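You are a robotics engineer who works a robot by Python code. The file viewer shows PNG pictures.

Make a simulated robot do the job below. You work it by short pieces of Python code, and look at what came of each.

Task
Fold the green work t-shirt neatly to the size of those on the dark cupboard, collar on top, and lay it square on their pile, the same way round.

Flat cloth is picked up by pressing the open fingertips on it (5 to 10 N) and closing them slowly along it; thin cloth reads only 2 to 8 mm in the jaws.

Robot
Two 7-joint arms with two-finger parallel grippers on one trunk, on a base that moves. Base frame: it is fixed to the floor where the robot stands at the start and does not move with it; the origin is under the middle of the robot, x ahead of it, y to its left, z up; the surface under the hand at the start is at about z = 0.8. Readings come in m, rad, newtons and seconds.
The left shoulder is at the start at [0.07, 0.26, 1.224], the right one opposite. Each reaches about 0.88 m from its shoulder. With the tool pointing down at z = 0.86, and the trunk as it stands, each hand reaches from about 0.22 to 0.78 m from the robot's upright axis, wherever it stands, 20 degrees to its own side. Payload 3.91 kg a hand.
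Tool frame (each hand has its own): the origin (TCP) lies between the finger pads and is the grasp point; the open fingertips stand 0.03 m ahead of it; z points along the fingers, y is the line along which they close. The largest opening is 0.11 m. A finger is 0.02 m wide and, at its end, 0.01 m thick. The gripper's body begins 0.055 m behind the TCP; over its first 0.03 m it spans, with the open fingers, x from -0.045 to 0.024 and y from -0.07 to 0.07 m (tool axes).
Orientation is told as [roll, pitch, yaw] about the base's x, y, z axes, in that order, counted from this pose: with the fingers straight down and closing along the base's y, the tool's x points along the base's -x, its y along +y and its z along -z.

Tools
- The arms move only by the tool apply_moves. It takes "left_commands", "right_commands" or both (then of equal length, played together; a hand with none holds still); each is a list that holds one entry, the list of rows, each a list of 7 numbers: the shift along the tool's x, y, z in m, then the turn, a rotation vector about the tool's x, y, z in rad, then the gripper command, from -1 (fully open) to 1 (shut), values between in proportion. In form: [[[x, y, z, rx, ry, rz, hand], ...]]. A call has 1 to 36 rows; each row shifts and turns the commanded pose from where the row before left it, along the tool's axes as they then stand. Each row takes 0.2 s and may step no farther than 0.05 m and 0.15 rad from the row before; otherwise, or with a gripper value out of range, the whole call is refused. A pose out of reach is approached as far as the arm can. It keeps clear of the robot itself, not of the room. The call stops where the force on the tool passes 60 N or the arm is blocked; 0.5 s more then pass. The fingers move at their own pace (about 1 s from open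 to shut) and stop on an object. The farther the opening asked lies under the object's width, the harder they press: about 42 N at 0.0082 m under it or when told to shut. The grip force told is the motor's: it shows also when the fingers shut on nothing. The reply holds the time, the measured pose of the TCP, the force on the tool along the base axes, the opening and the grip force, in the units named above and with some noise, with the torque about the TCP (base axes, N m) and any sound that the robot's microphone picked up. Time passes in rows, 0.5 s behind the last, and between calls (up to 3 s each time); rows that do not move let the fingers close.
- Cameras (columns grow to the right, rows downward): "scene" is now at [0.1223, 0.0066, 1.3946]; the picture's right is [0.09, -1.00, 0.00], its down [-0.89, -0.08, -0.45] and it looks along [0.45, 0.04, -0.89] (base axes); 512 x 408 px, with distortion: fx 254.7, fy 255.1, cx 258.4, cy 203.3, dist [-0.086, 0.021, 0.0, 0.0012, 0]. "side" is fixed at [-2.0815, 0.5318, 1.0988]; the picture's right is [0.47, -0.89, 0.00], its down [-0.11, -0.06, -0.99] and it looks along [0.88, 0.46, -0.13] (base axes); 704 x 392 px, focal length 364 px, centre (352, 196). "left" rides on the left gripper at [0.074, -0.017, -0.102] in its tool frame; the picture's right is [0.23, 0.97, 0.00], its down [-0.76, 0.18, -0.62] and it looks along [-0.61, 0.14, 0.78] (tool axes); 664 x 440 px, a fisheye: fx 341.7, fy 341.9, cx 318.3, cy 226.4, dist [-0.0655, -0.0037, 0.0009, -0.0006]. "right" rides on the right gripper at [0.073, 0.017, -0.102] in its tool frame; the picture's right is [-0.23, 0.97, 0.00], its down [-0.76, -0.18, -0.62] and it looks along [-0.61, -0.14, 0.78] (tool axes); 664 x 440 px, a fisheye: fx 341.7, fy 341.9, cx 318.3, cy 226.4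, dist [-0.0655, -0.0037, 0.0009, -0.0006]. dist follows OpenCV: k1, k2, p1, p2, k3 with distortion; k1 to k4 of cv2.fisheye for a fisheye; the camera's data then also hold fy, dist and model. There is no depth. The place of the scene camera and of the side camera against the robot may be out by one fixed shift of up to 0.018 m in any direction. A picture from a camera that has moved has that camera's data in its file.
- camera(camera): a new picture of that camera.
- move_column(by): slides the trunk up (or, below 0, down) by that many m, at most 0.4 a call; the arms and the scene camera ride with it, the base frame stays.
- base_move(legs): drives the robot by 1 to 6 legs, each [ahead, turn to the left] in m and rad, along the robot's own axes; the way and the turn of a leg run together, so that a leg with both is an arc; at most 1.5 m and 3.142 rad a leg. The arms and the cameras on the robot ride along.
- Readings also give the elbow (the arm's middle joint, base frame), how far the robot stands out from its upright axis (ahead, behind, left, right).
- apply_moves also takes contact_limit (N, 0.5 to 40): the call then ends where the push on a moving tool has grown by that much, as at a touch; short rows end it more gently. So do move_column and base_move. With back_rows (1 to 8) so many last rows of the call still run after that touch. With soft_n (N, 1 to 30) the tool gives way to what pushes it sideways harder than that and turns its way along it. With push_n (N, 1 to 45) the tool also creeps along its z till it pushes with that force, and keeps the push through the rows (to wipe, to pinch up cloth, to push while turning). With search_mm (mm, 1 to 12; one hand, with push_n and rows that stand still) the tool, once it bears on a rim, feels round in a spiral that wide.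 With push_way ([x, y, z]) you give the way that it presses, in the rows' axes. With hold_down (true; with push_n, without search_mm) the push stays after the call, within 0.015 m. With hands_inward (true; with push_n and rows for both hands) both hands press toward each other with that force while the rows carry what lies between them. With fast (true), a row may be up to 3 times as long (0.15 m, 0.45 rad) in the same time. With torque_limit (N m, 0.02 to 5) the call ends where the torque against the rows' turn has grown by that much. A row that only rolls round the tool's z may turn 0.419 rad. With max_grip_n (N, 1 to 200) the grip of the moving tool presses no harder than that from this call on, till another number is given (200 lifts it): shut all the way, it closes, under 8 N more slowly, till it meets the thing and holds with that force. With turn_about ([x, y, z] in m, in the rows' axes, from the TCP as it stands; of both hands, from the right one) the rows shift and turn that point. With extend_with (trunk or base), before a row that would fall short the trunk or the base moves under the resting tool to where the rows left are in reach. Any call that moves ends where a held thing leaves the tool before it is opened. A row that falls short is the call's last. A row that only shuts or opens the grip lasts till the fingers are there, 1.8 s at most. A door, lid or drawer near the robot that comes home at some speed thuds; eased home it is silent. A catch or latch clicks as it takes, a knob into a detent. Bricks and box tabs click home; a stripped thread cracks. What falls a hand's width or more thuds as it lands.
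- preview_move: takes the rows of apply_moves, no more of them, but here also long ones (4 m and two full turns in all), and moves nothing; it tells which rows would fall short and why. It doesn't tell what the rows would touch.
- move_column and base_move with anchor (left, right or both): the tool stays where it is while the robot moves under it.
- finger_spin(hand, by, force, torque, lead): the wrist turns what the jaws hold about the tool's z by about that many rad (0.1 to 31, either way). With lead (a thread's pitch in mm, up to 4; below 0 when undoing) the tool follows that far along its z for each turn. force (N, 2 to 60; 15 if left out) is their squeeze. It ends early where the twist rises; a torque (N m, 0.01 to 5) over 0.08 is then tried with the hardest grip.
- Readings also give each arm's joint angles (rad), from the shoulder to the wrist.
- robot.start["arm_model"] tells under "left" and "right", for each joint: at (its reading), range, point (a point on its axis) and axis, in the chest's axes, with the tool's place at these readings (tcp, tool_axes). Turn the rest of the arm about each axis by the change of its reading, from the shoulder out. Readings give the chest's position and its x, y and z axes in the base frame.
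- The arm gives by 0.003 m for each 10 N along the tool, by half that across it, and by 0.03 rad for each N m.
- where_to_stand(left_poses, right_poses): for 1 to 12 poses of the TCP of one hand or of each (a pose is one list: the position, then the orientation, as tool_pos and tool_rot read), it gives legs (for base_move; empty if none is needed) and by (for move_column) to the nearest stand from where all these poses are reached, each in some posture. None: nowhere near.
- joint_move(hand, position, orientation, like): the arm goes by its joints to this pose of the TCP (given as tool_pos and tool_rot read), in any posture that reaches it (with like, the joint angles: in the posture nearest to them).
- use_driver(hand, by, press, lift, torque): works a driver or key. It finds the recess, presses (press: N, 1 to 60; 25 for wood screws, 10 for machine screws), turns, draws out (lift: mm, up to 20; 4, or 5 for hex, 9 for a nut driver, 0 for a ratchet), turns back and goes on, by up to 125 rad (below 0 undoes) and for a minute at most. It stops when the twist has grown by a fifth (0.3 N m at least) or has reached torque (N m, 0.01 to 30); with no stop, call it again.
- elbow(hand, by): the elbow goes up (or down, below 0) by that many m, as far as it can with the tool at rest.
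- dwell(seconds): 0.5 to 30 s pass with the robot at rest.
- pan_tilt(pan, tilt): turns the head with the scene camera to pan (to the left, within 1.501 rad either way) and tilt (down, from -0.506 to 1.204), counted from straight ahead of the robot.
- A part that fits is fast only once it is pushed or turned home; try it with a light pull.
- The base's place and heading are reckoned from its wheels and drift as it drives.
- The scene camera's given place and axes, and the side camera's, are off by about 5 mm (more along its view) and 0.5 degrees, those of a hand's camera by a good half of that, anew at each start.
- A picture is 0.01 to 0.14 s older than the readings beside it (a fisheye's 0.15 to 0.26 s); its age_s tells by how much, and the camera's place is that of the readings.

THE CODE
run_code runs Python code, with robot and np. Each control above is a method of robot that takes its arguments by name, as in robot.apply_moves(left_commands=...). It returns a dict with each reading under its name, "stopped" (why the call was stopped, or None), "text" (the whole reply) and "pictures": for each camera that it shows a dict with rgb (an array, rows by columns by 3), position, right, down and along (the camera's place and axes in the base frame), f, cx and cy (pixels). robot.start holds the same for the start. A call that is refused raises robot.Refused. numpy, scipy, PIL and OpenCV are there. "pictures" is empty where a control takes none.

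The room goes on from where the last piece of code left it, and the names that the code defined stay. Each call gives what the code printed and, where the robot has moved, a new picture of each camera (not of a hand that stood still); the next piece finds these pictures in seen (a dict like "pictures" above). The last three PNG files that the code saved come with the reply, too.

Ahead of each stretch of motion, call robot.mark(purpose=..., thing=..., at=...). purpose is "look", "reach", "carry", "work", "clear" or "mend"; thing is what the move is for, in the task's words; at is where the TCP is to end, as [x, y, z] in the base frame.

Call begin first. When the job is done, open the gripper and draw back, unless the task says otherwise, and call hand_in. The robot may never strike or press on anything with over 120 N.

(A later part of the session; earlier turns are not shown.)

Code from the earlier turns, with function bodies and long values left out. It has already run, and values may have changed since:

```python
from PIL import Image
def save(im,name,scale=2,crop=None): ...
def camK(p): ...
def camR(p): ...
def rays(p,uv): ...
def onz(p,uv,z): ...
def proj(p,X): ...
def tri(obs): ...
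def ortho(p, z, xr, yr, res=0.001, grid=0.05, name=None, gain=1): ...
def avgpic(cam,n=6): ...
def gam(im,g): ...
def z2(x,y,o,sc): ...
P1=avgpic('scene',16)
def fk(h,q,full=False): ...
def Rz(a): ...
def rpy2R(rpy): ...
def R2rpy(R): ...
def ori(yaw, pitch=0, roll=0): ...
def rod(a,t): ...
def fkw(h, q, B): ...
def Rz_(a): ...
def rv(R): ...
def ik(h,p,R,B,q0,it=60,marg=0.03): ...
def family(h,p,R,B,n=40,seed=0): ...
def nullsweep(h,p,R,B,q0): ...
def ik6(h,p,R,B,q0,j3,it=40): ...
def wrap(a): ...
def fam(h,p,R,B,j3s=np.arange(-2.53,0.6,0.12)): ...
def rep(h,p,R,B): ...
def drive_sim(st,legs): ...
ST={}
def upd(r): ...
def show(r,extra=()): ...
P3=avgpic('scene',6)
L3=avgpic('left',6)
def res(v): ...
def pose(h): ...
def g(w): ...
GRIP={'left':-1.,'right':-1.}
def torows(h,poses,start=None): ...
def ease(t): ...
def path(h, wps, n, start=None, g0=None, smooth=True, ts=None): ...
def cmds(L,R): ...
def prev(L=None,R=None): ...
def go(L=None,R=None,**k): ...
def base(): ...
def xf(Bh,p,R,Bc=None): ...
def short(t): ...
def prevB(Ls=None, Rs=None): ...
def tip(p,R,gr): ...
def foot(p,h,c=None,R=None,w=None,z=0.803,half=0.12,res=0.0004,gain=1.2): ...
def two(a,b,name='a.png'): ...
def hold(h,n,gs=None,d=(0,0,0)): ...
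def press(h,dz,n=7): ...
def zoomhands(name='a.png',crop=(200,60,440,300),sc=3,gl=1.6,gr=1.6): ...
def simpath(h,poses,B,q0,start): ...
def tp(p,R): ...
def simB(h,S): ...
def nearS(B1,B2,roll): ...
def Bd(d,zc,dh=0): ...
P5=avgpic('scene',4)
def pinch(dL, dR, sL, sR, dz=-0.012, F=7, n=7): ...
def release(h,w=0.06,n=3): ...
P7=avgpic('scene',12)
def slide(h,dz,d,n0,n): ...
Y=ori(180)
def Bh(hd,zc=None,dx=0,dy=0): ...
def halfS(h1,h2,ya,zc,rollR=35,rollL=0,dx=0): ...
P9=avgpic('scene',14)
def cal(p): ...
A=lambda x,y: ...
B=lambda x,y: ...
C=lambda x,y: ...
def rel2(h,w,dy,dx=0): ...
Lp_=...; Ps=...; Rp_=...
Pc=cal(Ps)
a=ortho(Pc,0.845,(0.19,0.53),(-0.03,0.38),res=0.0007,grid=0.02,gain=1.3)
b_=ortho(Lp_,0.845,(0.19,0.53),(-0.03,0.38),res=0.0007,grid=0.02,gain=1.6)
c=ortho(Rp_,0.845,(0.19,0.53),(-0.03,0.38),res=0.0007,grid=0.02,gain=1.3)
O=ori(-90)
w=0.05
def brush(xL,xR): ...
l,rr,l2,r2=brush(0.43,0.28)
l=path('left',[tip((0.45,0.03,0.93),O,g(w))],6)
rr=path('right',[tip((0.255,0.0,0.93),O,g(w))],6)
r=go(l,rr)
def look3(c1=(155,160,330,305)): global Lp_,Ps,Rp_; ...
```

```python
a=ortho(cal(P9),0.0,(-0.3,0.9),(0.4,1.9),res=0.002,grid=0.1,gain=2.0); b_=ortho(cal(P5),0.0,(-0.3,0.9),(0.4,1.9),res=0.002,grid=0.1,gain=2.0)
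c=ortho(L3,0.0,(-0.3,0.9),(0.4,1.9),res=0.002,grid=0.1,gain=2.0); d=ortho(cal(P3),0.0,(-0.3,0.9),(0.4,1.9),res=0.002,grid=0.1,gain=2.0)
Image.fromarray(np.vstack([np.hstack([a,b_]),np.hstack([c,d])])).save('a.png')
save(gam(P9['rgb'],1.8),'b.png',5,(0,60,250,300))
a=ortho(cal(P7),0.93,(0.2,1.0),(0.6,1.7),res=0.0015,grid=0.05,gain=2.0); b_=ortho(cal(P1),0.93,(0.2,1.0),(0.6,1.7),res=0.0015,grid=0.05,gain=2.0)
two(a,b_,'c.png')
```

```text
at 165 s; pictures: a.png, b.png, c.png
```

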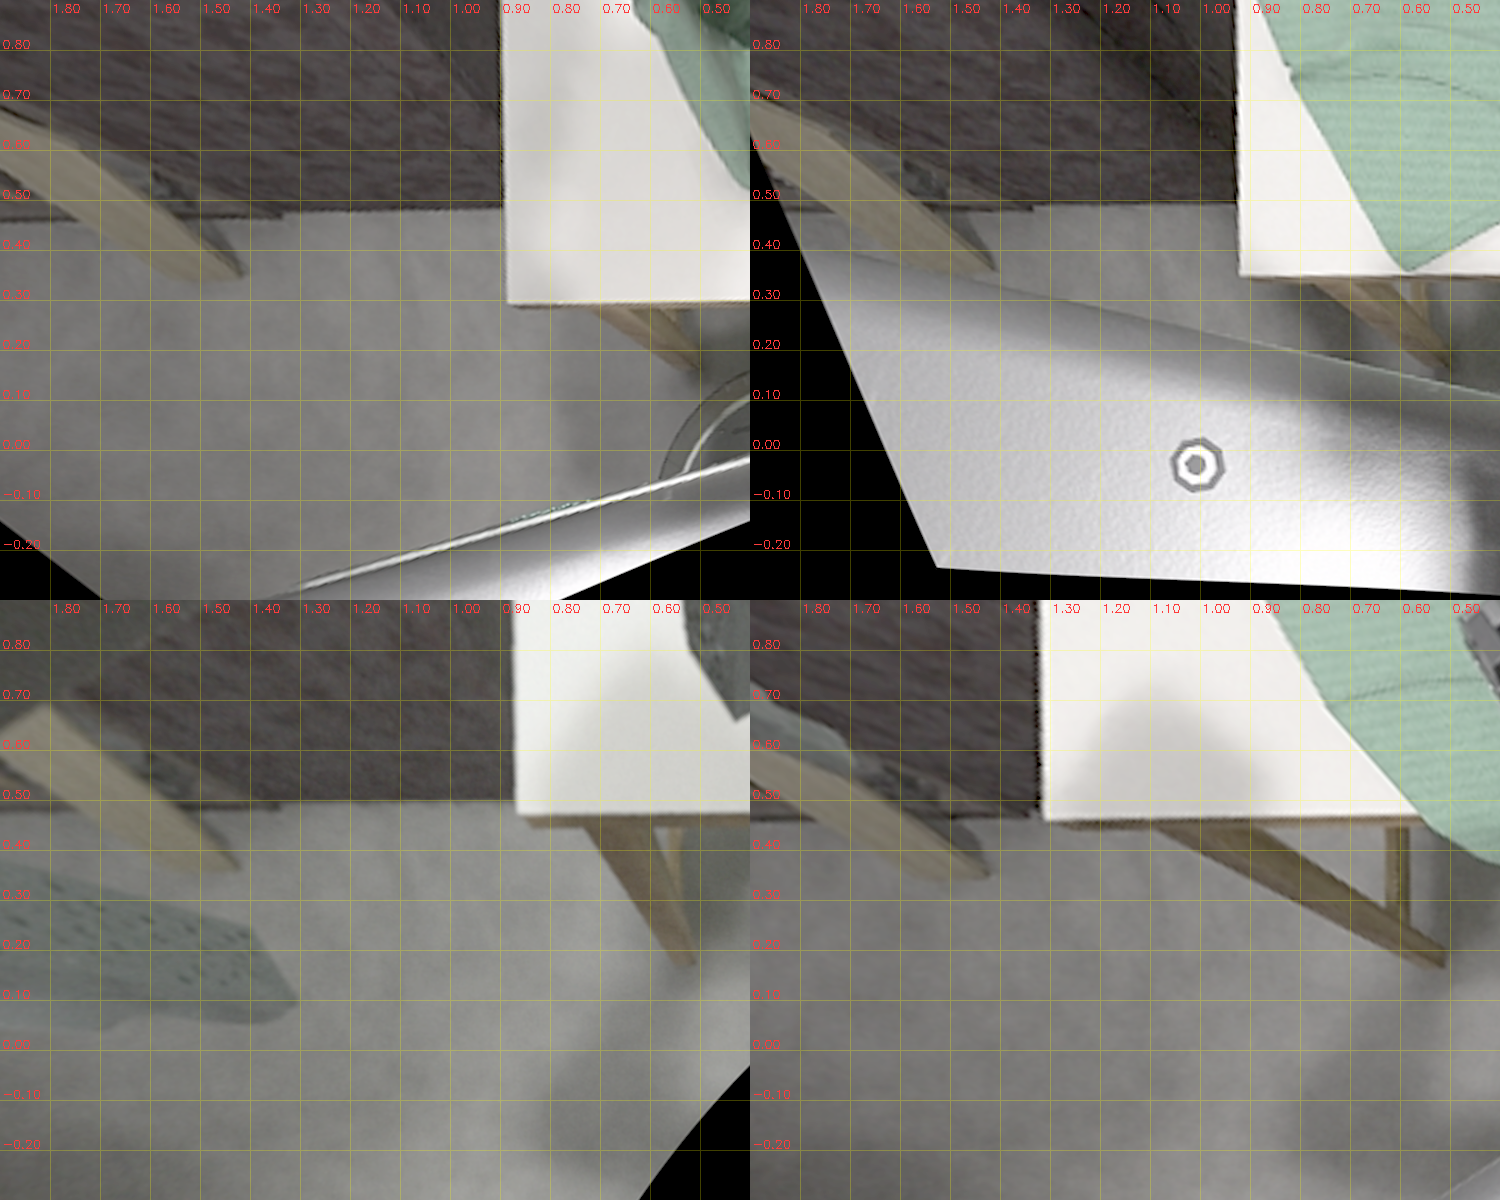

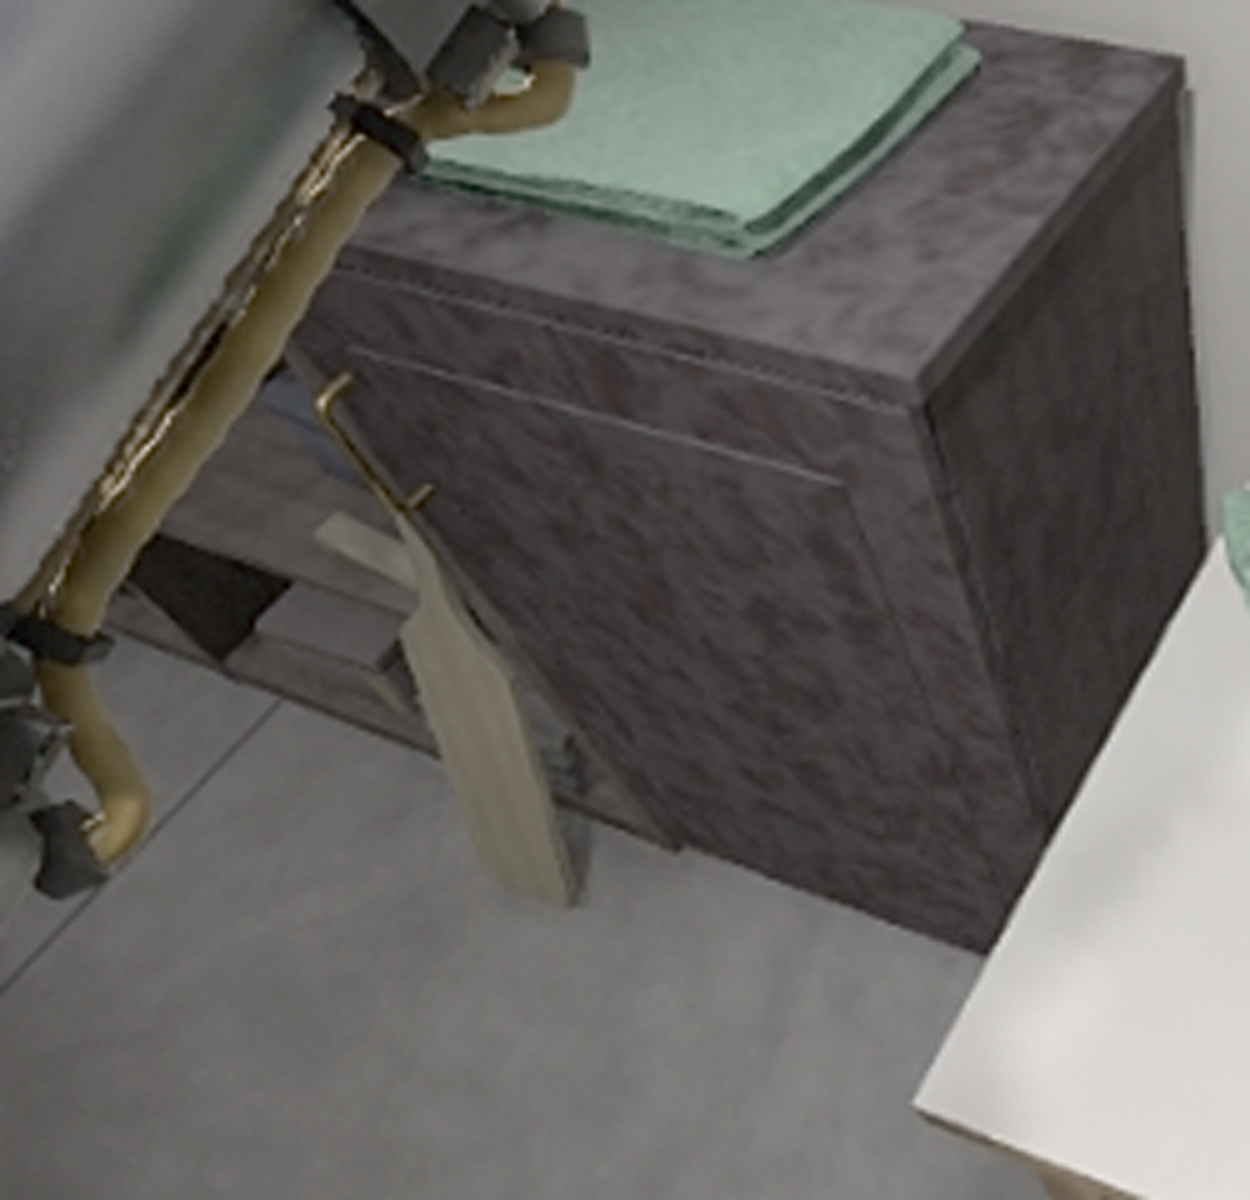

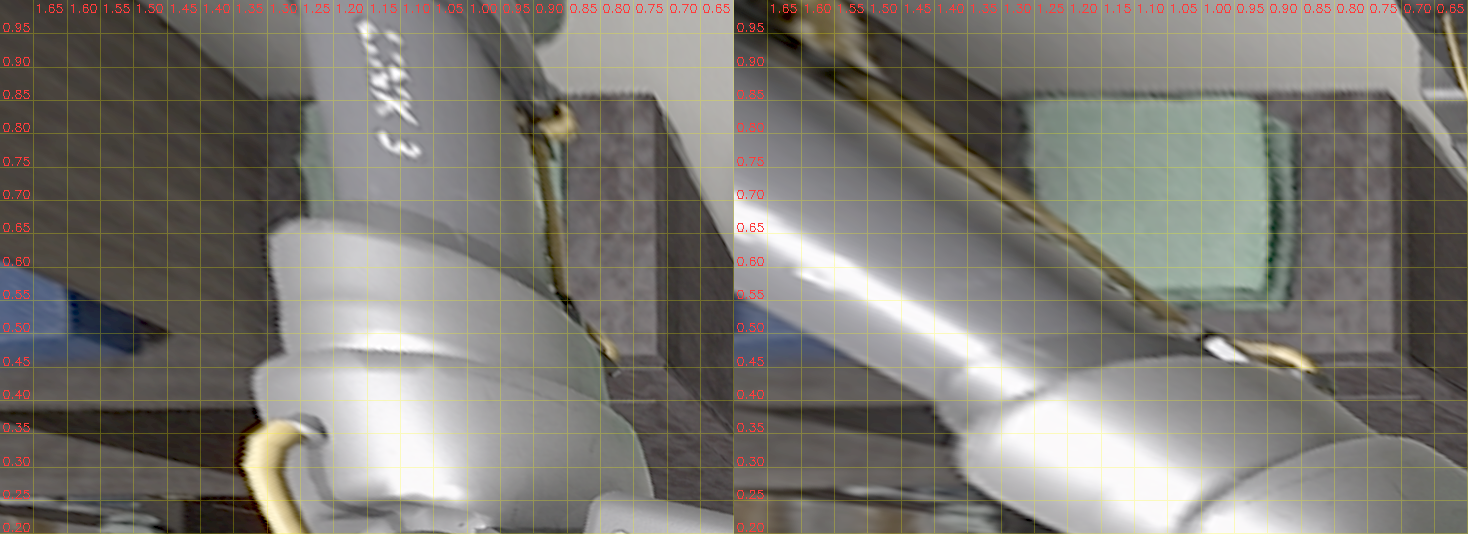

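```python
b=base()
def relpose(B_,x,y,z,yaw,roll=0):
    return (B_,np.array([B_[0],B_[1],0])+Rz_(B_[2])@[x,y,z],Rz_(B_[2])@ori(yaw,0,roll))
def carryS(Bp,tiltL=0,tiltR=0,Bq=None):
    Bq=Bp if Bq is None else Bq
    B0=b; B1=(b[0],b[1],b[2],Bp[3]); dz=Bp[3]-b[3]; out=[]
    for sg,x0,x1,tl in((1,0.46,0.555,tiltL),(-1,0.255,0.765,tiltR)):
        S=[(B0,(x0,0.07,0.92),ori(-135)),(B0,(x0,0.055,0.84),Y),(B0,(x0,0.16,1.0),Y)]
        for ang,cx,cy in((57,0.46,0.03),(90,0.46,0.0),(125,0.48,-0.02)):
            a=np.radians(ang); S.append(relpose(B1,cx+sg*0.103*np.cos(a),cy+sg*0.103*np.sin(a),1.11+dz,180+ang))
        for B_,y,H,f in((Bp,0.81,0.275,1),(Bp,0.93,0.2,1),(Bq,0.93,0.2,1),(Bq,1.055,0.1,0.5),(Bq,1.122,0.015,0),(Bq,1.14,0.07,0)):
            Q=ori(0,0,-tl*f); S.append((B_,tp((x1,y,0.965+H),Q),Q))
        out.append(S)
    return out
for Bp in[(0.14,0.92,np.radians(15),1.39),(0.14,0.90,np.radians(22),1.39),(0.14,0.97,np.radians(10),1.39),(0.14,0.88,np.radians(30),1.39),(0.14,1.0,np.radians(15),1.39),(0.14,1.05,np.radians(5),1.39)]:
  for tl in(0,30):
    Ls,Rs=carryS(Bp,tl,0); print(np.round(Bp,2),tl,prevB(Ls,Rs)[:520])
```

```text
[0.14 0.92 0.26 1.39] 0 left hand would fall short: row 7, 8, 9, 10, 11, 12 (row 7: the arm would meet the robot's body; short by 0.065 m and 0.157 rad; another posture of the arm reaches the last pose) // right hand would fall short: row 7, 8, 9, 10, 11, 12 (row 7: joint 3, 7 at its end; short by 0.035 m and 0.157 rad; no clear posture reaches the last pose from here; it does with the base 0.2 m ahead and 0.0 to the left)
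[0.14 0.92 0.26 1.39] 30 left hand would fall short: row 7, 8, 9 (row 7: joint 5, 7 at its end; short by 0.056 m and 0.175 rad; another posture of the arm reaches the last pose) // right hand would fall short: row 7, 8, 9, 11, 12 (row 7: joint 3, 7 at its end; short by 0.035 m and 0.157 rad; no clear posture reaches the last pose from here; it does with the base 0.2 m ahead and 0.0 to the left)
[0.14 0.9  0.38 1.39] 0 left hand would fall short: row 7, 8, 9, 10 (row 7: the arm would meet the robot's body; short by 0.089 m and 0.175 rad; another posture of the arm reaches the last pose) // right hand would fall short: row 7, 8, 11, 12 (row 7: joint 3, 7 at its end; short by 0.037 m and 0.105 rad; the last pose is in reach with the trunk moved by -0.3 m)
[0.14 0.9  0.38 1.39] 30 right hand would fall short: row 7, 8, 11, 12 (row 7: joint 3, 7 at its end; short by 0.037 m and 0.105 rad; the last pose is in reach with the trunk moved by -0.3 m)
[0.14 0.97 0.17 1.39] 0 left hand would fall short: row 7, 8, 9, 10, 11, 12 (row 7: the arm would meet the robot's body; short by 0.08 m and 0.227 rad; another posture of the arm reaches the last pose) // right hand would fall short: row 7, 8, 9, 10, 11, 12 (row 7: joint 3, 7 at its end; short by 0.047 m and 0.227 rad; no clear posture reaches the last pose from here; it does with the base 0.2 m ahead and 0.0 to the left)
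[0.14 0.97 0.17 1.39] 30 left hand would fall short: row 7, 8, 9, 10, 11, 12 (row 7: joint 5, 7 at its end; short by 0.079 m and 0.279 rad; another posture of the arm reaches the last pose) // right hand would fall short: row 7, 8, 9, 10, 11, 12 (row 7: joint 3, 7 at its end; short by 0.047 m and 0.209 rad; no clear posture reaches the last pose from here; it does with the base 0.2 m ahead and 0.0 to the left)
[0.14 0.88 0.52 1.39] 0 left hand would fall short: row 7, 8, 9 (row 7: the arm would meet the robot's body; short by 0.124 m and 0.157 rad; another posture of the arm reaches the last pose) // right hand would fall short: row 7, 8 (row 7: joint 3, 7 at its end; short by 0.037 m and 0.07 rad; another posture of the arm reaches the last pose)
[0.14 0.88 0.52 1.39] 30 right hand would fall short: row 7, 8 (row 7: joint 3, 7 at its end; short by 0.037 m and 0.07 rad; another posture of the arm reaches the last pose)
[0.14 1.   0.26 1.39] 0 left hand would fall short: row 7, 8, 9, 10, 11, 12 (row 7: the arm would meet the robot's body; short by 0.147 m and 0.279 rad; the last pose is in reach with the trunk moved by -0.05 m) // right hand would fall short: row 7, 8, 9, 10, 11, 12 (row 7: joint 3, 7 at its end; short by 0.072 m and 0.209 rad; no clear posture reaches the last pose from here; it does with the base 0.2 m ahead and 0.0 to the left; it does with the tool turned by [0.401, -0.332, 0.0] rad about the base axes)
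[0.14 1.   0.26 1.39] 30 left hand would fall short: row 7, 8, 9, 10 (row 7: joint 2, 5, 7 at its end; short by 0.024 m and 0.07 rad; the last pose is in reach with the trunk moved by -0.05 m) // right hand would fall short: row 7, 8, 9, 10, 11, 12 (row 7: joint 3, 7 at its end; short by 0.073 m and 0.209 rad; no clear posture reaches the last pose from here; it does with the base 0.2 m ahead and 0.0 to the left; it does with the tool turned by [0.401, -0.332, 0.0] rad about the base axes)
[0.14 1.05 0.09 1.39] 0 left hand would fall short: row 7, 8, 9, 10, 11, 12 (row 7: the arm would meet the robot's body; short by 0.134 m and 0.332 rad; another posture of the arm reaches the last pose) // right hand would fall short: row 7, 8, 9, 10, 11, 12 (row 7: joint 3, 7 at its end; short by 0.074 m and 0.314 rad; no clear posture reaches the last pose from here; it does with the base 0.1 m ahead and 0.0 to the left and the trunk moved by 0.15)
[0.14 1.05 0.09 1.39] 30 left hand would fall short: row 7, 8, 9, 10, 11, 12 (row 7: joint 5, 7 at its end; short by 0.093 m and 0.297 rad; another posture of the arm reaches the last pose) // right hand would fall short: row 7, 8, 9, 10, 11, 12 (row 7: joint 3, 7 at its end; short by 0.074 m and 0.314 rad; no clear posture reaches the last pose from here; it does with the base 0.1 m ahead and 0.0 to the left and the trunk moved by 0.15)
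at 165 s; pictures: scene, side
```

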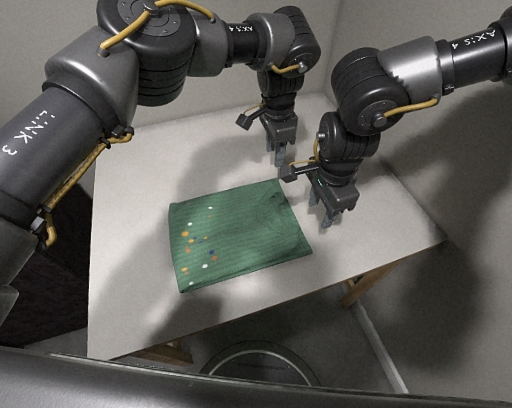

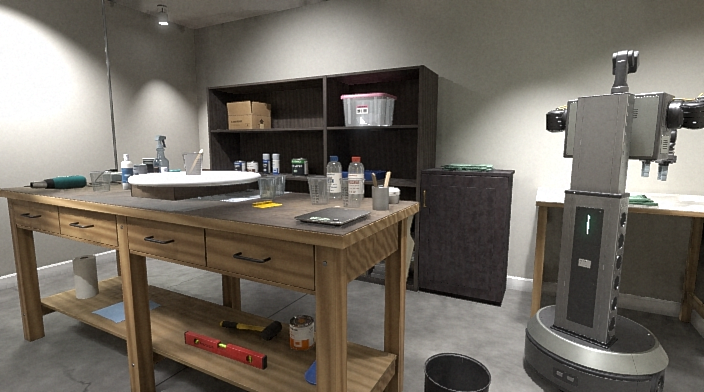

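```python
def carryS(Bp,tiltL=30,lagR=-25,lagL=0,tiltR=0):
    B0=b; B1=(b[0],b[1],b[2],Bp[3]); dz=Bp[3]-b[3]; out=[]
    for sg,x0,x1,tl,lag in((1,0.46,0.555,tiltL,lagL),(-1,0.255,0.765,tiltR,lagR)):
        S=[(B0,(x0,0.07,0.92),ori(-135)),(B0,(x0,0.055,0.84),Y),(B0,(x0,0.16,1.0),Y)]
        for ang,cx,cy in((57,0.46,0.03),(90,0.46,0.0),(125,0.48,-0.02)):
            a=np.radians(ang); S.append(relpose(B1,cx+sg*0.103*np.cos(a),cy+sg*0.103*np.sin(a),1.11+dz,180+ang))
        for y,H,f,f2 in((0.81,0.275,1,1),(0.93,0.2,0.8,0.5),(1.055,0.1,0.4,0),(1.122,0.015,0,0),(1.14,0.07,0,0)):
            Q=ori(lag*f2,0,-tl*f); S.append((Bp,tp((x1,y,0.965+H),Q),Q))
        out.append(S)
    return out
for Bp in[(0.14,0.88,np.radians(30),1.39),(0.14,0.89,np.radians(33),1.39),(0.13,0.88,np.radians(33),1.39),(0.14,0.88,np.radians(30),1.35),(0.15,0.90,np.radians(28),1.37),(0.12,0.90,np.radians(35),1.37)]:
    Ls,Rs=carryS(Bp); print(np.round(Bp,2),prevB(Ls,Rs)[:520])
Ls,Rs=carryS((0.14,0.88,np.radians(30),1.39))
for h,S in(('left',Ls),('right',Rs)):
    o,el=simB(h,S); print(h); print(np.c_[np.round([x[0] for x in o],2),np.round(el,2),np.round([x[1] for x in o],3)])
```

```text
[0.14 0.88 0.52 1.39] every row is in reach
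[0.14 0.89 0.58 1.39] left hand would fall short: row 7 (row 7: joint 2, 7 at its end; short by 0.008 m and 0.017 rad; the last pose is in reach with the trunk moved by -0.05 m)
[0.13 0.88 0.58 1.39] every row is in reach
[0.14 0.88 0.52 1.35] every row is in reach
[0.15 0.9  0.49 1.37] every row is in reach
[0.12 0.9  0.61 1.37] left hand would fall short: row 7, 8 (row 7: the arm would meet the robot's body; short by 0.056 m and 0.087 rad; the last pose is in reach with the trunk moved by -0.45 m)
left
[[ 1.75 -0.08 -2.2   1.11 -1.06  0.43  0.88  0.37  0.28  1.27  0.  ]
 [ 1.64 -0.21 -2.47  0.97 -0.78  0.53  0.21  0.35  0.25  1.22  0.  ]
 [ 2.04  0.13 -2.33  1.56 -0.88  0.48  0.27  0.38  0.37  1.38  0.  ]
 [ 2.24  0.21 -2.12  1.75 -1.07  0.57  0.93  0.35  0.41  1.61  0.  ]
 [ 2.22  0.25 -1.97  1.96 -1.12  0.5   1.7   0.36  0.42  1.61  0.  ]
 [ 2.2   0.18 -1.85  2.03 -1.15  0.48  2.48  0.35  0.39  1.61  0.  ]
 [ 1.8  -0.35 -1.44  1.45 -1.11  0.32  3.    0.44  1.17  1.47  0.  ]
 [ 1.71 -0.13 -1.58  1.62 -1.13  0.26  2.88  0.43  1.25  1.44  0.  ]
 [ 1.63 -0.01 -1.8   1.63 -1.15  0.14  2.7   0.41  1.3   1.41  0.  ]
 [ 1.55 -0.05 -1.98  1.51 -1.16  0.    2.61  0.42  1.29  1.37  0.  ]
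 [ 1.65  0.01 -1.93  1.59 -1.22  0.08  2.63  0.41  1.31  1.41  0.  ]]
right
[[ 1.77  0.04 -1.98  1.93 -1.13  0.05 -0.92  0.19 -0.13  1.28  0.  ]
 [ 1.56  0.07 -2.02  1.82 -1.13 -0.11 -0.27  0.19 -0.14  1.21  0.  ]
 [ 1.85 -0.13 -1.74  1.88 -1.29  0.21  0.02  0.2  -0.06  1.32  0.  ]
 [ 2.08  0.18 -1.65  2.06 -1.33  0.45 -0.65  0.13 -0.16  1.57  0.  ]
 [ 2.1   0.28 -1.78  1.94 -1.33  0.45 -1.48  0.11 -0.19  1.57  0.  ]
 [ 2.11  0.19 -1.96  1.59 -1.29  0.53 -2.38  0.12 -0.16  1.57  0.  ]
 [ 2.25  0.77 -2.17  1.8  -1.37  0.44 -2.83  0.66  0.59  1.56  0.  ]
 [ 2.02  0.5  -2.14  1.63 -1.2   0.37 -2.89  0.69  0.71  1.52  0.  ]
 [ 1.83  0.11 -2.36  1.24 -0.91  0.48 -3.    0.66  0.86  1.47  0.  ]
 [ 1.6  -0.14 -2.54  0.79 -0.78  0.65 -3.    0.62  0.94  1.37  0.  ]
 [ 1.69 -0.17 -2.54  0.78 -0.83  0.74 -3.    0.61  0.95  1.41  0.  ]]
at 165 s; pictures: scene, side
```

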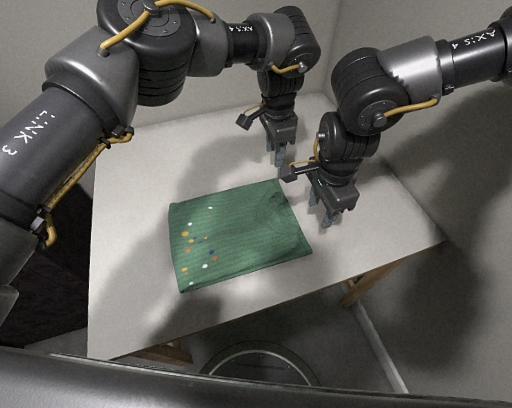

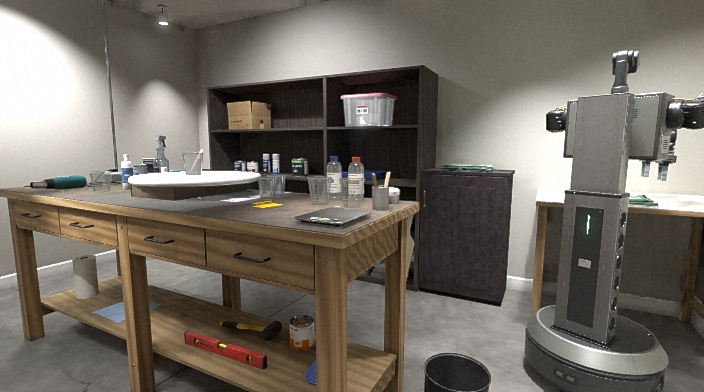

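```python
robot.mark(purpose='reach',thing='the folded green t-shirt (open end)',at=[0.457,0.052,0.84])
W=0.06; YL=ori(180,0,-3.9); YR=ori(170,0,-3.9)
l=path('left',[tip((0.457,0.05,0.885),ori(-160),g(W)),tip((0.457,0.052,0.845),YL,g(W))],15)
rr=path('right',[tip((0.255,0.04,0.885),ori(-168),g(W)),tip((0.259,0.053,0.845),YR,g(W))],15)
t=prev(l+[tip((0.457,0.052,0.805),YL,0)],rr+[tip((0.259,0.053,0.805),YR,0)])
if 'every row' in t:
    r=go(l,rr)
    Lp_=avgpic('left',8); Rp_=avgpic('right',5)
    a=np.hstack([foot(Lp_,'left',z=0.806,half=0.08,res=0.00027,gain=1.5),foot(Rp_,'right',z=0.806,half=0.08,res=0.00027)])
    c=np.hstack([foot(Lp_,'left',z=0.817,half=0.08,res=0.00027,gain=1.5),foot(Rp_,'right',z=0.817,half=0.08,res=0.00027)])
    Image.fromarray(np.vstack([a,c])).save('b.png')
```

```text
left_commands 16 max step 0.04 0.131
right_commands 16 max step 0.04 0.146
PREVIEW: every row is in reach
left_commands 15 max step 0.011 0.131
right_commands 15 max step 0.012 0.146
time_s: 168.3
left_tool_pos: [0.4564, 0.0492, 0.8747]
left_tool_rot: [-0.068, -0.003, 3.14]
left_wrist_force: [0.1, -0.3, 0.4]
left_gripper_width: 0.0599
left_finger_force: 0.0
left_joint angles: [1.606, -0.237, -2.253, 0.791, -1.14, 0.492, -0.042]
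left_elbow: [0.339, 0.233, 1.218]
right_tool_pos: [0.2589, 0.051, 0.8744]
right_tool_rot: [-0.066, -0.007, 2.964]
right_wrist_force: [0.4, -0.4, -0.1]
right_gripper_width: 0.0599
right_finger_force: 0.1
right_joint angles: [1.614, 0.14, -1.962, 1.871, -1.124, -0.056, -0.108]
right_elbow: [0.177, -0.168, 1.23]
left joints allow a turn about the tool's z of: [3.142, -3.316]
right joints allow a turn about the tool's z of: [3.142, -2.967]
robot x, y, heading: [-0.1186, 0.2758, -0.419]
stands out: [0.7, 0.28, 0.33, 0.36]
chest position: [-0.1159, 0.2748, 1.2246]
stops so far: 2
at 168 s; pictures: scene, right, left, side, b.png
```

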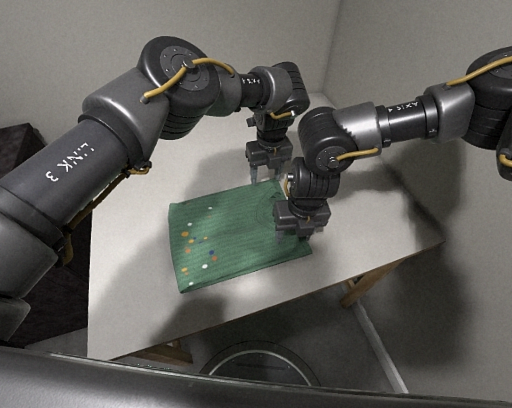

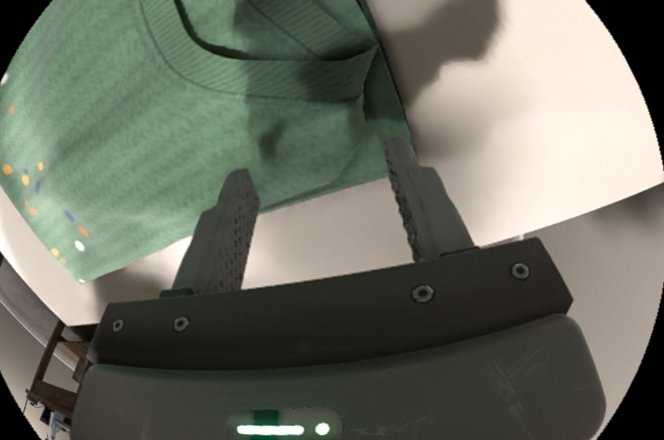

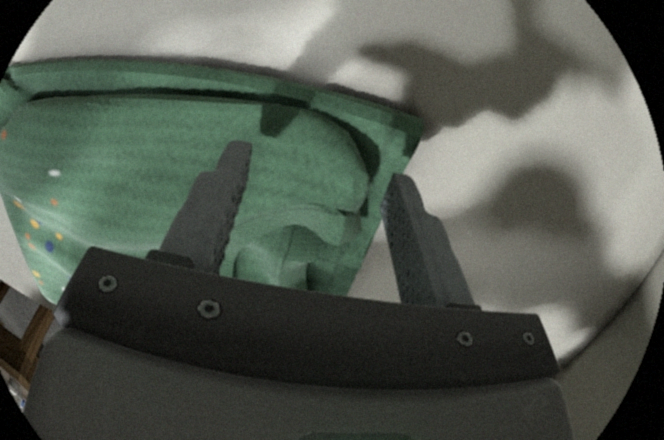

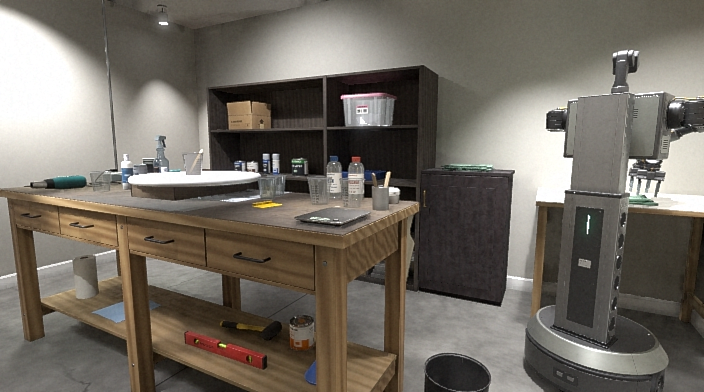

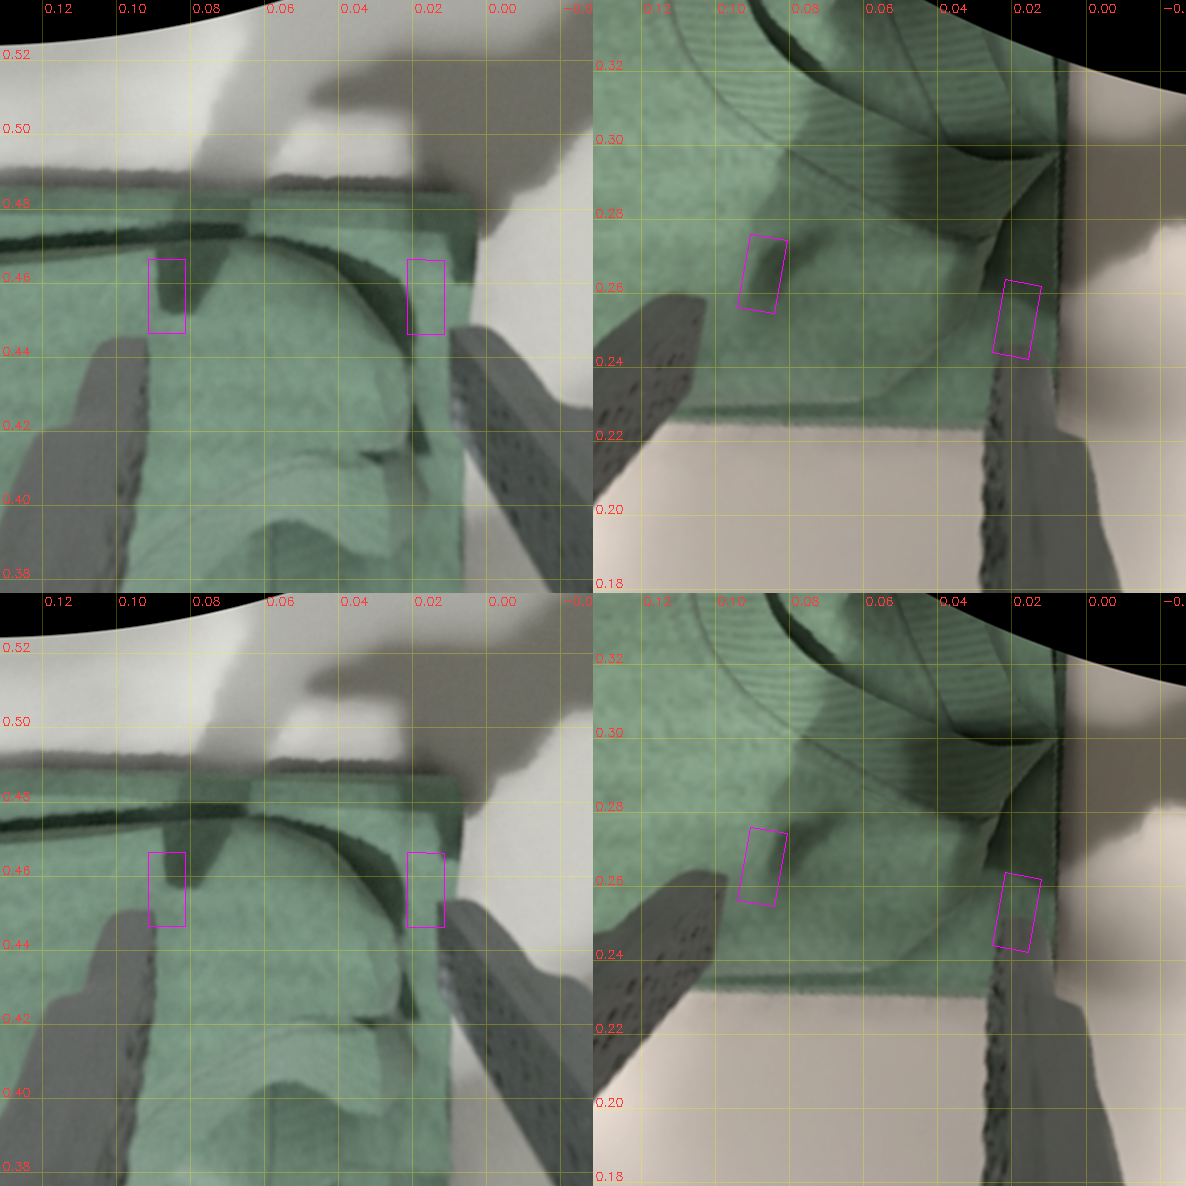

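```python
def down(h,d,dz):
    p,R=pose(h); return [(p+np.r_[d,dz]*min(1,(i+1)/3),R,GRIP[h]) for i in range(9)]
r=upd(robot.apply_moves(**cmds(down('left',(0.0,-0.001),-0.031),down('right',(-0.001,-0.002),-0.031)),push_n=7))
print([(h,ST[h+'_tool_pos'],ST[h+'_wrist_force']) for h in('left','right')],r['stopped'])
if min(ST[h+'_wrist_force'][2] for h in('left','right'))>4:
    def cl(h):
        p,R=pose(h); ey=-R[:,1].copy(); ey[2]=0; ey/=np.linalg.norm(ey)
        ws=[0.053,0.046,0.039,0.032,0.025,0.018,0,0,0,0]; sh=[0.002,0.0055,0.009,0.0125,0.016,0.0195,0.022,0.023,0.023,0.023]
        return [(p+ey*b_,R,g(a_)) for a_,b_ in zip(ws,sh)]
    print(cl('left')[-1][0]-pose('left')[0])
    r=go(cl('left'),cl('right'),push_n=7,max_grip_n=15)
    zoomhands(crop=(130,0,490,300),sc=2.1)
```

```text
left_commands 9 max step 0.01 0.0
right_commands 9 max step 0.01 0.0
[('left', [0.4563, 0.0488, 0.8375], [-0.4, 0.5, 5.4]), ('right', [0.2584, 0.0495, 0.8375], [0.8, -0.8, 7.0])] None
[-0.     0.023  0.   ]
left_commands 10 max step 0.004 0.0
right_commands 10 max step 0.004 0.0
time_s: 173.5
left_tool_pos: [0.4563, 0.0715, 0.8376]
left_tool_rot: [-0.068, 0.0, -3.136]
left_wrist_force: [-0.8, -0.3, 8.2]
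left_mean force: [-0.52, -0.52, 7.26]
left_gripper_width: 0.0215
left_finger_force: 5.1
left_joint angles: [1.548, -0.175, -2.232, 0.857, -1.103, 0.393, -0.023]
left_elbow: [0.353, 0.252, 1.197]
right_tool_pos: [0.2617, 0.0723, 0.8381]
right_tool_rot: [-0.063, 0.0, 2.969]
right_wrist_force: [0.7, -2.4, 6.9]
right_mean force: [0.57, -2.15, 7.07]
right_gripper_width: 0.0211
right_finger_force: 4.1
right_joint angles: [1.532, 0.075, -1.984, 1.789, -1.107, -0.117, -0.131]
right_elbow: [0.187, -0.146, 1.198]
left joints allow a turn about the tool's z of: [3.142, -3.316]
right joints allow a turn about the tool's z of: [3.142, -2.967]
robot x, y, heading: [-0.1186, 0.2758, -0.419]
stands out: [0.7, 0.28, 0.33, 0.33]
chest position: [-0.117, 0.2752, 1.2245]
stops so far: 2
at 174 s; pictures: scene, right, left, side, a.png
```

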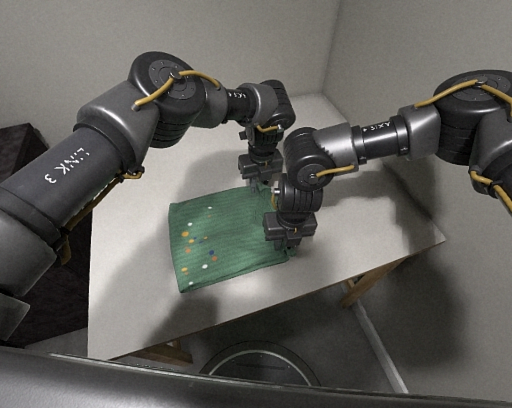

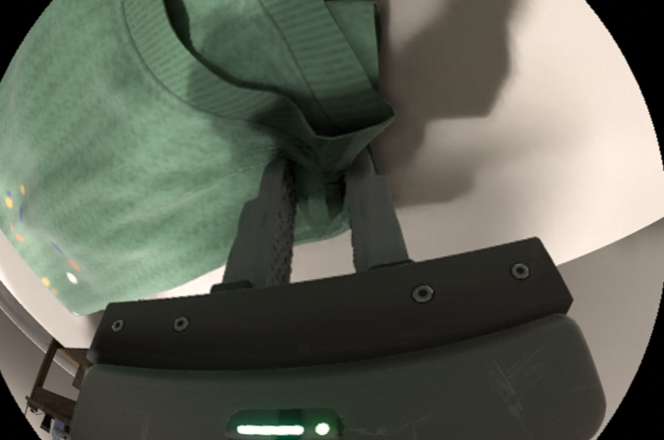

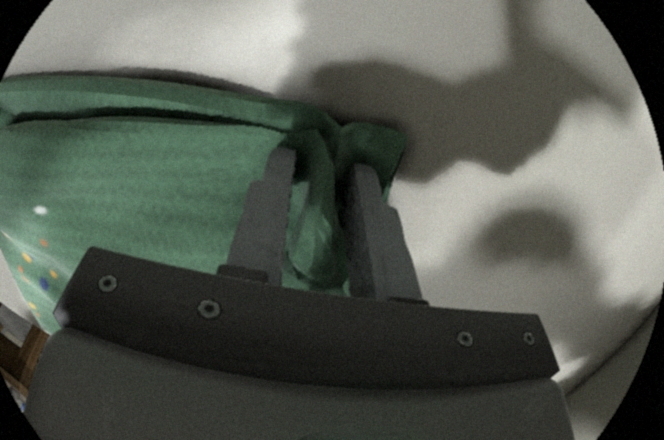

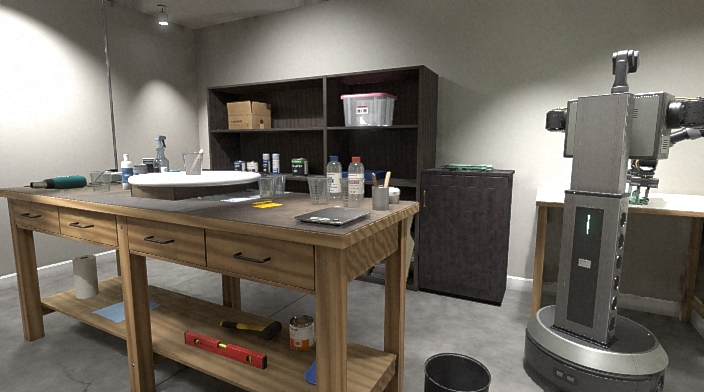

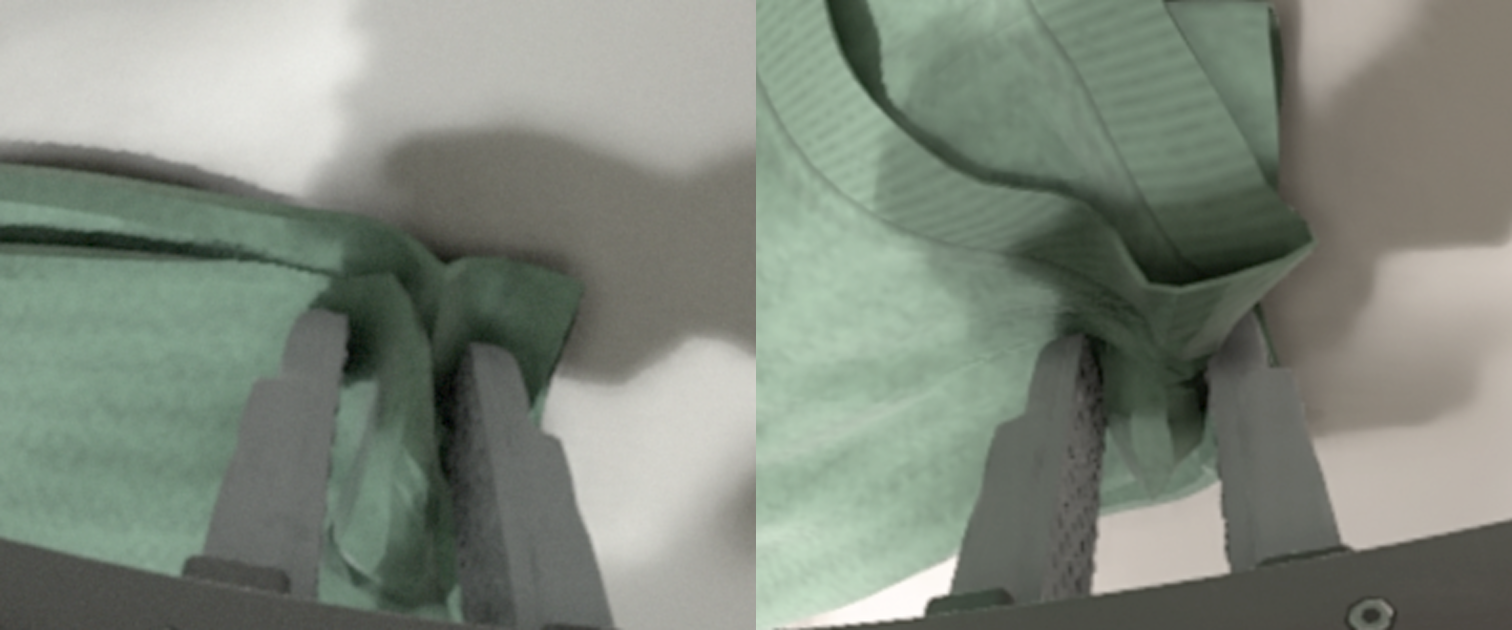

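```python
r=show(robot.dwell(seconds=1.5))
zoomhands(crop=(130,0,490,300),sc=2.1)
```

```text
time_s: 178.1
left_tool_pos: [0.4557, 0.071, 0.8377]
left_tool_rot: [-0.065, 0.0, -3.136]
left_wrist_force: [-0.3, -1.2, 8.5]
left_mean force: [-0.29, -1.11, 8.61]
left_gripper_width: 0.0104
left_finger_force: 16.3
left_joint angles: [1.546, -0.173, -2.227, 0.86, -1.101, 0.389, -0.021]
left_elbow: [0.354, 0.252, 1.197]
right_tool_pos: [0.262, 0.072, 0.8384]
right_tool_rot: [-0.072, 0.005, 2.971]
right_wrist_force: [1.6, -1.3, 7.9]
right_mean force: [1.48, -1.39, 7.95]
right_gripper_width: 0.0104
right_finger_force: 14.3
right_joint angles: [1.531, 0.082, -1.983, 1.792, -1.101, -0.122, -0.138]
right_elbow: [0.186, -0.148, 1.197]
robot x, y, heading: [-0.1186, 0.2758, -0.419]
stands out: [0.69, 0.28, 0.33, 0.33]
chest position: [-0.1173, 0.2754, 1.2246]
stops so far: 2
at 178 s; pictures: scene, right, left, side, a.png
```

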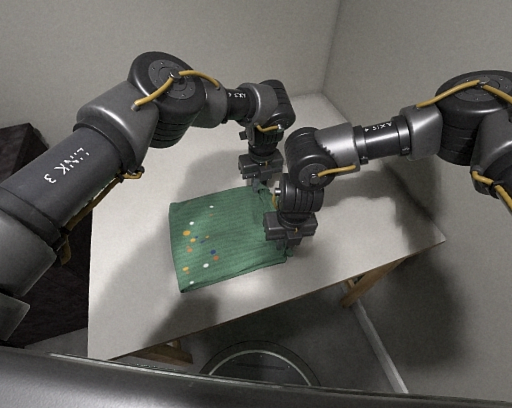

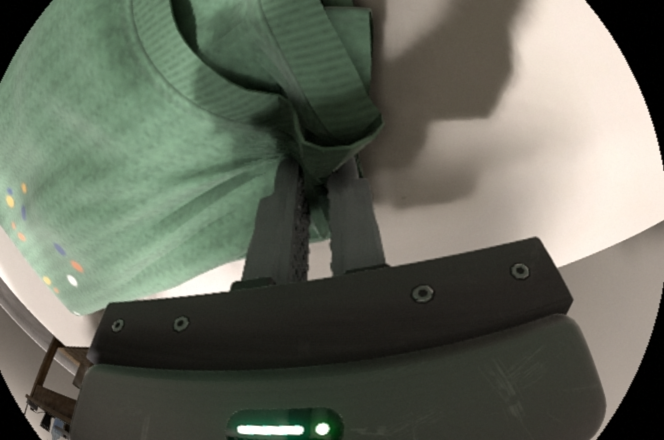

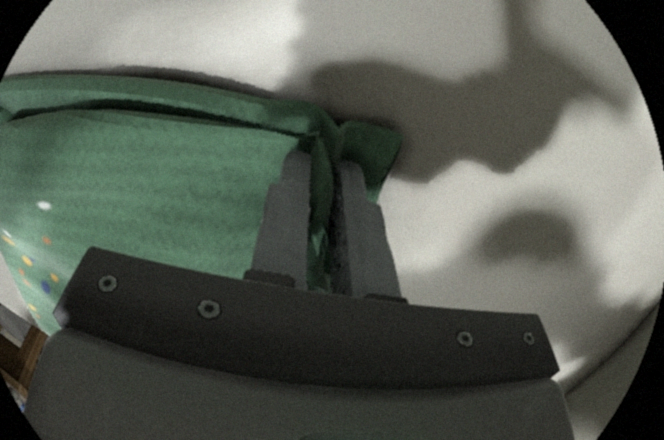

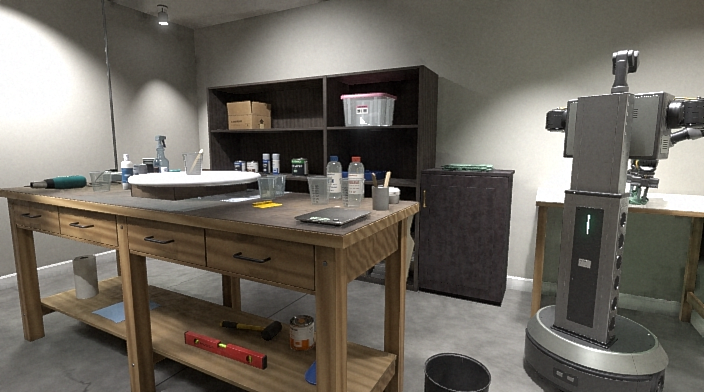

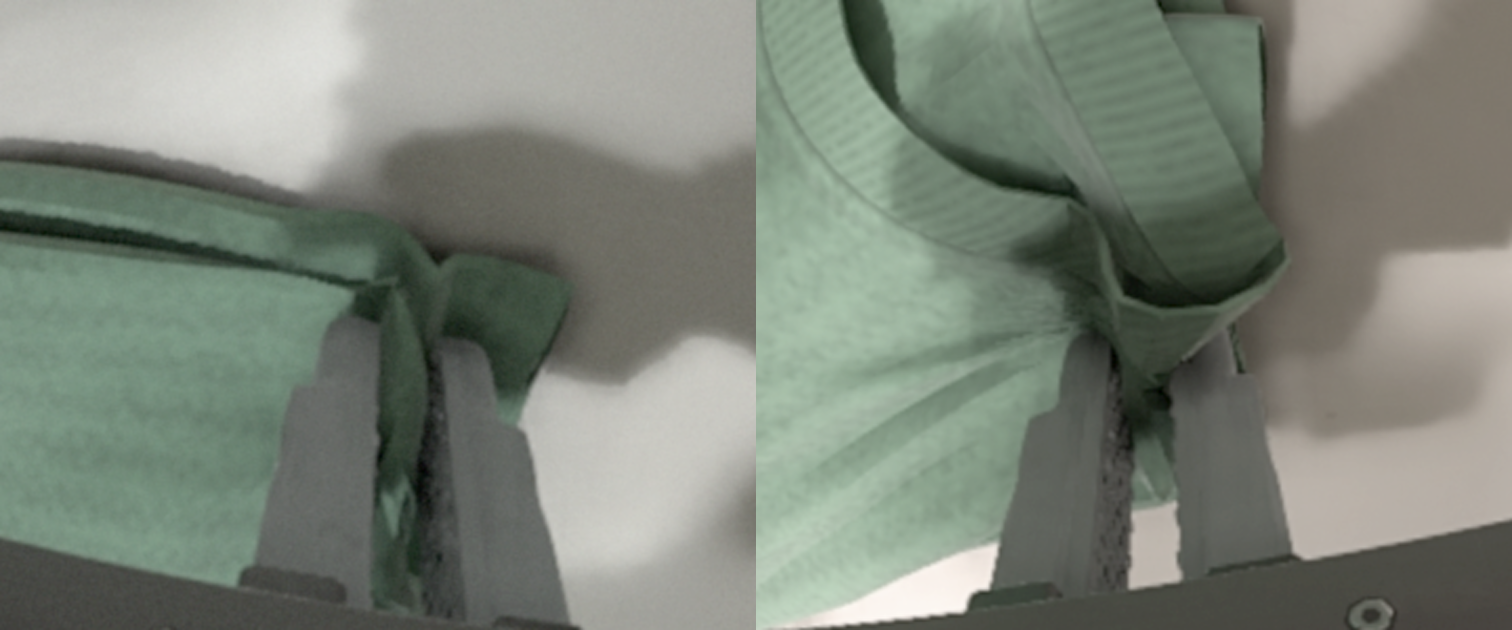

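```python
import inspect
look3()
print({k:ST[k] for k in ST})
```

```text
{'stopped': None, 'time_s': 178.1, 'left_tool_pos': [0.4557, 0.071, 0.8377], 'left_tool_rot': [-0.065, 0.0, -3.136], 'left_wrist_force': [-0.3, -1.2, 8.5], 'left_torque': [0.02, 0.03, 0.0], 'left_gripper_width': 0.0104, 'left_finger_force': 16.3, 'left_joint angles': [1.546, -0.173, -2.227, 0.86, -1.101, 0.389, -0.021], 'left_elbow': [0.354, 0.252, 1.197], 'right_tool_pos': [0.262, 0.072, 0.8384], 'right_tool_rot': [-0.072, 0.005, 2.971], 'right_wrist_force': [1.6, -1.3, 7.9], 'right_torque': [0.07, 0.08, -0.01], 'right_gripper_width': 0.0104, 'right_finger_force': 14.3, 'right_joint angles': [1.531, 0.082, -1.983, 1.792, -1.101, -0.122, -0.138], 'right_elbow': [0.186, -0.148, 1.197], 'trunk travel left (down, up)': [-0.734, 0.206], 'robot x, y, heading': [-0.1186, 0.2758, -0.419], 'stands out': [0.69, 0.28, 0.33, 0.33], 'chest position': [-0.1173, 0.2754, 1.2246], 'chest axes': [[0.9126, -0.4089, 0.0012], [0.4089, 0.9126, 0.0003], [-0.0012, 0.0002, 1.0]], 'head pan, tilt': [0.101, 0.949], 'arm_model': {'left': {'at': [2.21378, 0.7299, -2.11604, 1.95233, -1.31476, 0.39951, 2.71626], 'range': [[-1.15192, 2.96706], [-0.40143, 2.56563], [-2.56563, 2.56563], [0.03491, 2.51327], [-1.46608, 1.46608], [-2.00713, 2.00713], [-3.00197, 3.00197]], 'point': [[0.0698, 0.1877, 0.0001], [0.0698, 0.26, 0.0001], [0.1375, 0.3357, 0.0509], [0.3193, 0.4925, 0.167], [0.459, 0.3095, 0.1246], [0.4863, 0.322, 0.0531], [0.4862, 0.322, -0.0019]], 'axis': [[0.0, -1.0, -0.0001], [-0.5997, -0.0001, 0.8003], [-0.5964, -0.6667, -0.447], [0.2359, 0.3867, -0.8915], [-0.8392, -0.3815, -0.3875], [-0.4142, 0.9102, 0.001], [0.0019, -0.0003, 1.0]], 'slides': [False, False, False, False, False, False, False], 'tcp': [0.4859, 0.3221, -0.1369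], 'tool_axes': [[-1.0, -0.0016, 0.0019], [-0.0016, 1.0, 0.0003], [-0.0019, 0.0003, -1.0]]}, 'right': {'at': [2.54033, 0.0007, -2.18568, 2.45463, -0.50265, 0.27384, -2.42793], 'range': [[-1.15192, 2.96706], [-0.40143, 2.56563], [-2.56563, 2.56563], [0.03491, 2.51327], [-1.46608, 1.46608], [-2.00713, 2.00713], [-3.00197, 3.00197]], 'point': [[0.0698, -0.1879, 0.0001], [0.0698, -0.2603, 0.0001], [0.134, -0.2604, 0.0937], [0.2986, -0.2352, 0.302], [0.2897, -0.0953, 0.1145], [0.3056, -0.0816, 0.0399], [0.3057, -0.0816, -0.0151]], 'axis': [[0.0, -1.0, -0.0001], [0.8247, 0.0001, -0.5656], [0.5656, -0.0007, 0.8247], [-0.6734, 0.5768, 0.4624], [0.7267, 0.6311, 0.2711], [-0.6554, 0.7553, -0.0015], [0.0016, -0.0006, -1.0]], 'slides': [False, False, False, False, False, False, False], 'tcp': [0.3059, -0.0817, -0.1501], 'tool_axes': [[-1.0, -0.0011, -0.0016], [-0.0011, 1.0, -0.0006], [0.0016, -0.0006, -1.0]]}}, 'stops so far': 2, 'stopped in leg 1': "the robot was blocked (the scanner: something stands in the base's way); the commanded pose is now the measured one", 'cut short': 'leg 1', "left joints allow a turn about the tool's z of": [3.142, -3.316], "right joints allow a turn about the tool's z of": [3.142, -2.967], 'left_mean force': [-0.29, -1.11, 8.61], 'right_mean force': [1.48, -1.39, 7.95]}
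at 178 s; pictures: a.png, b.png, c.png
```

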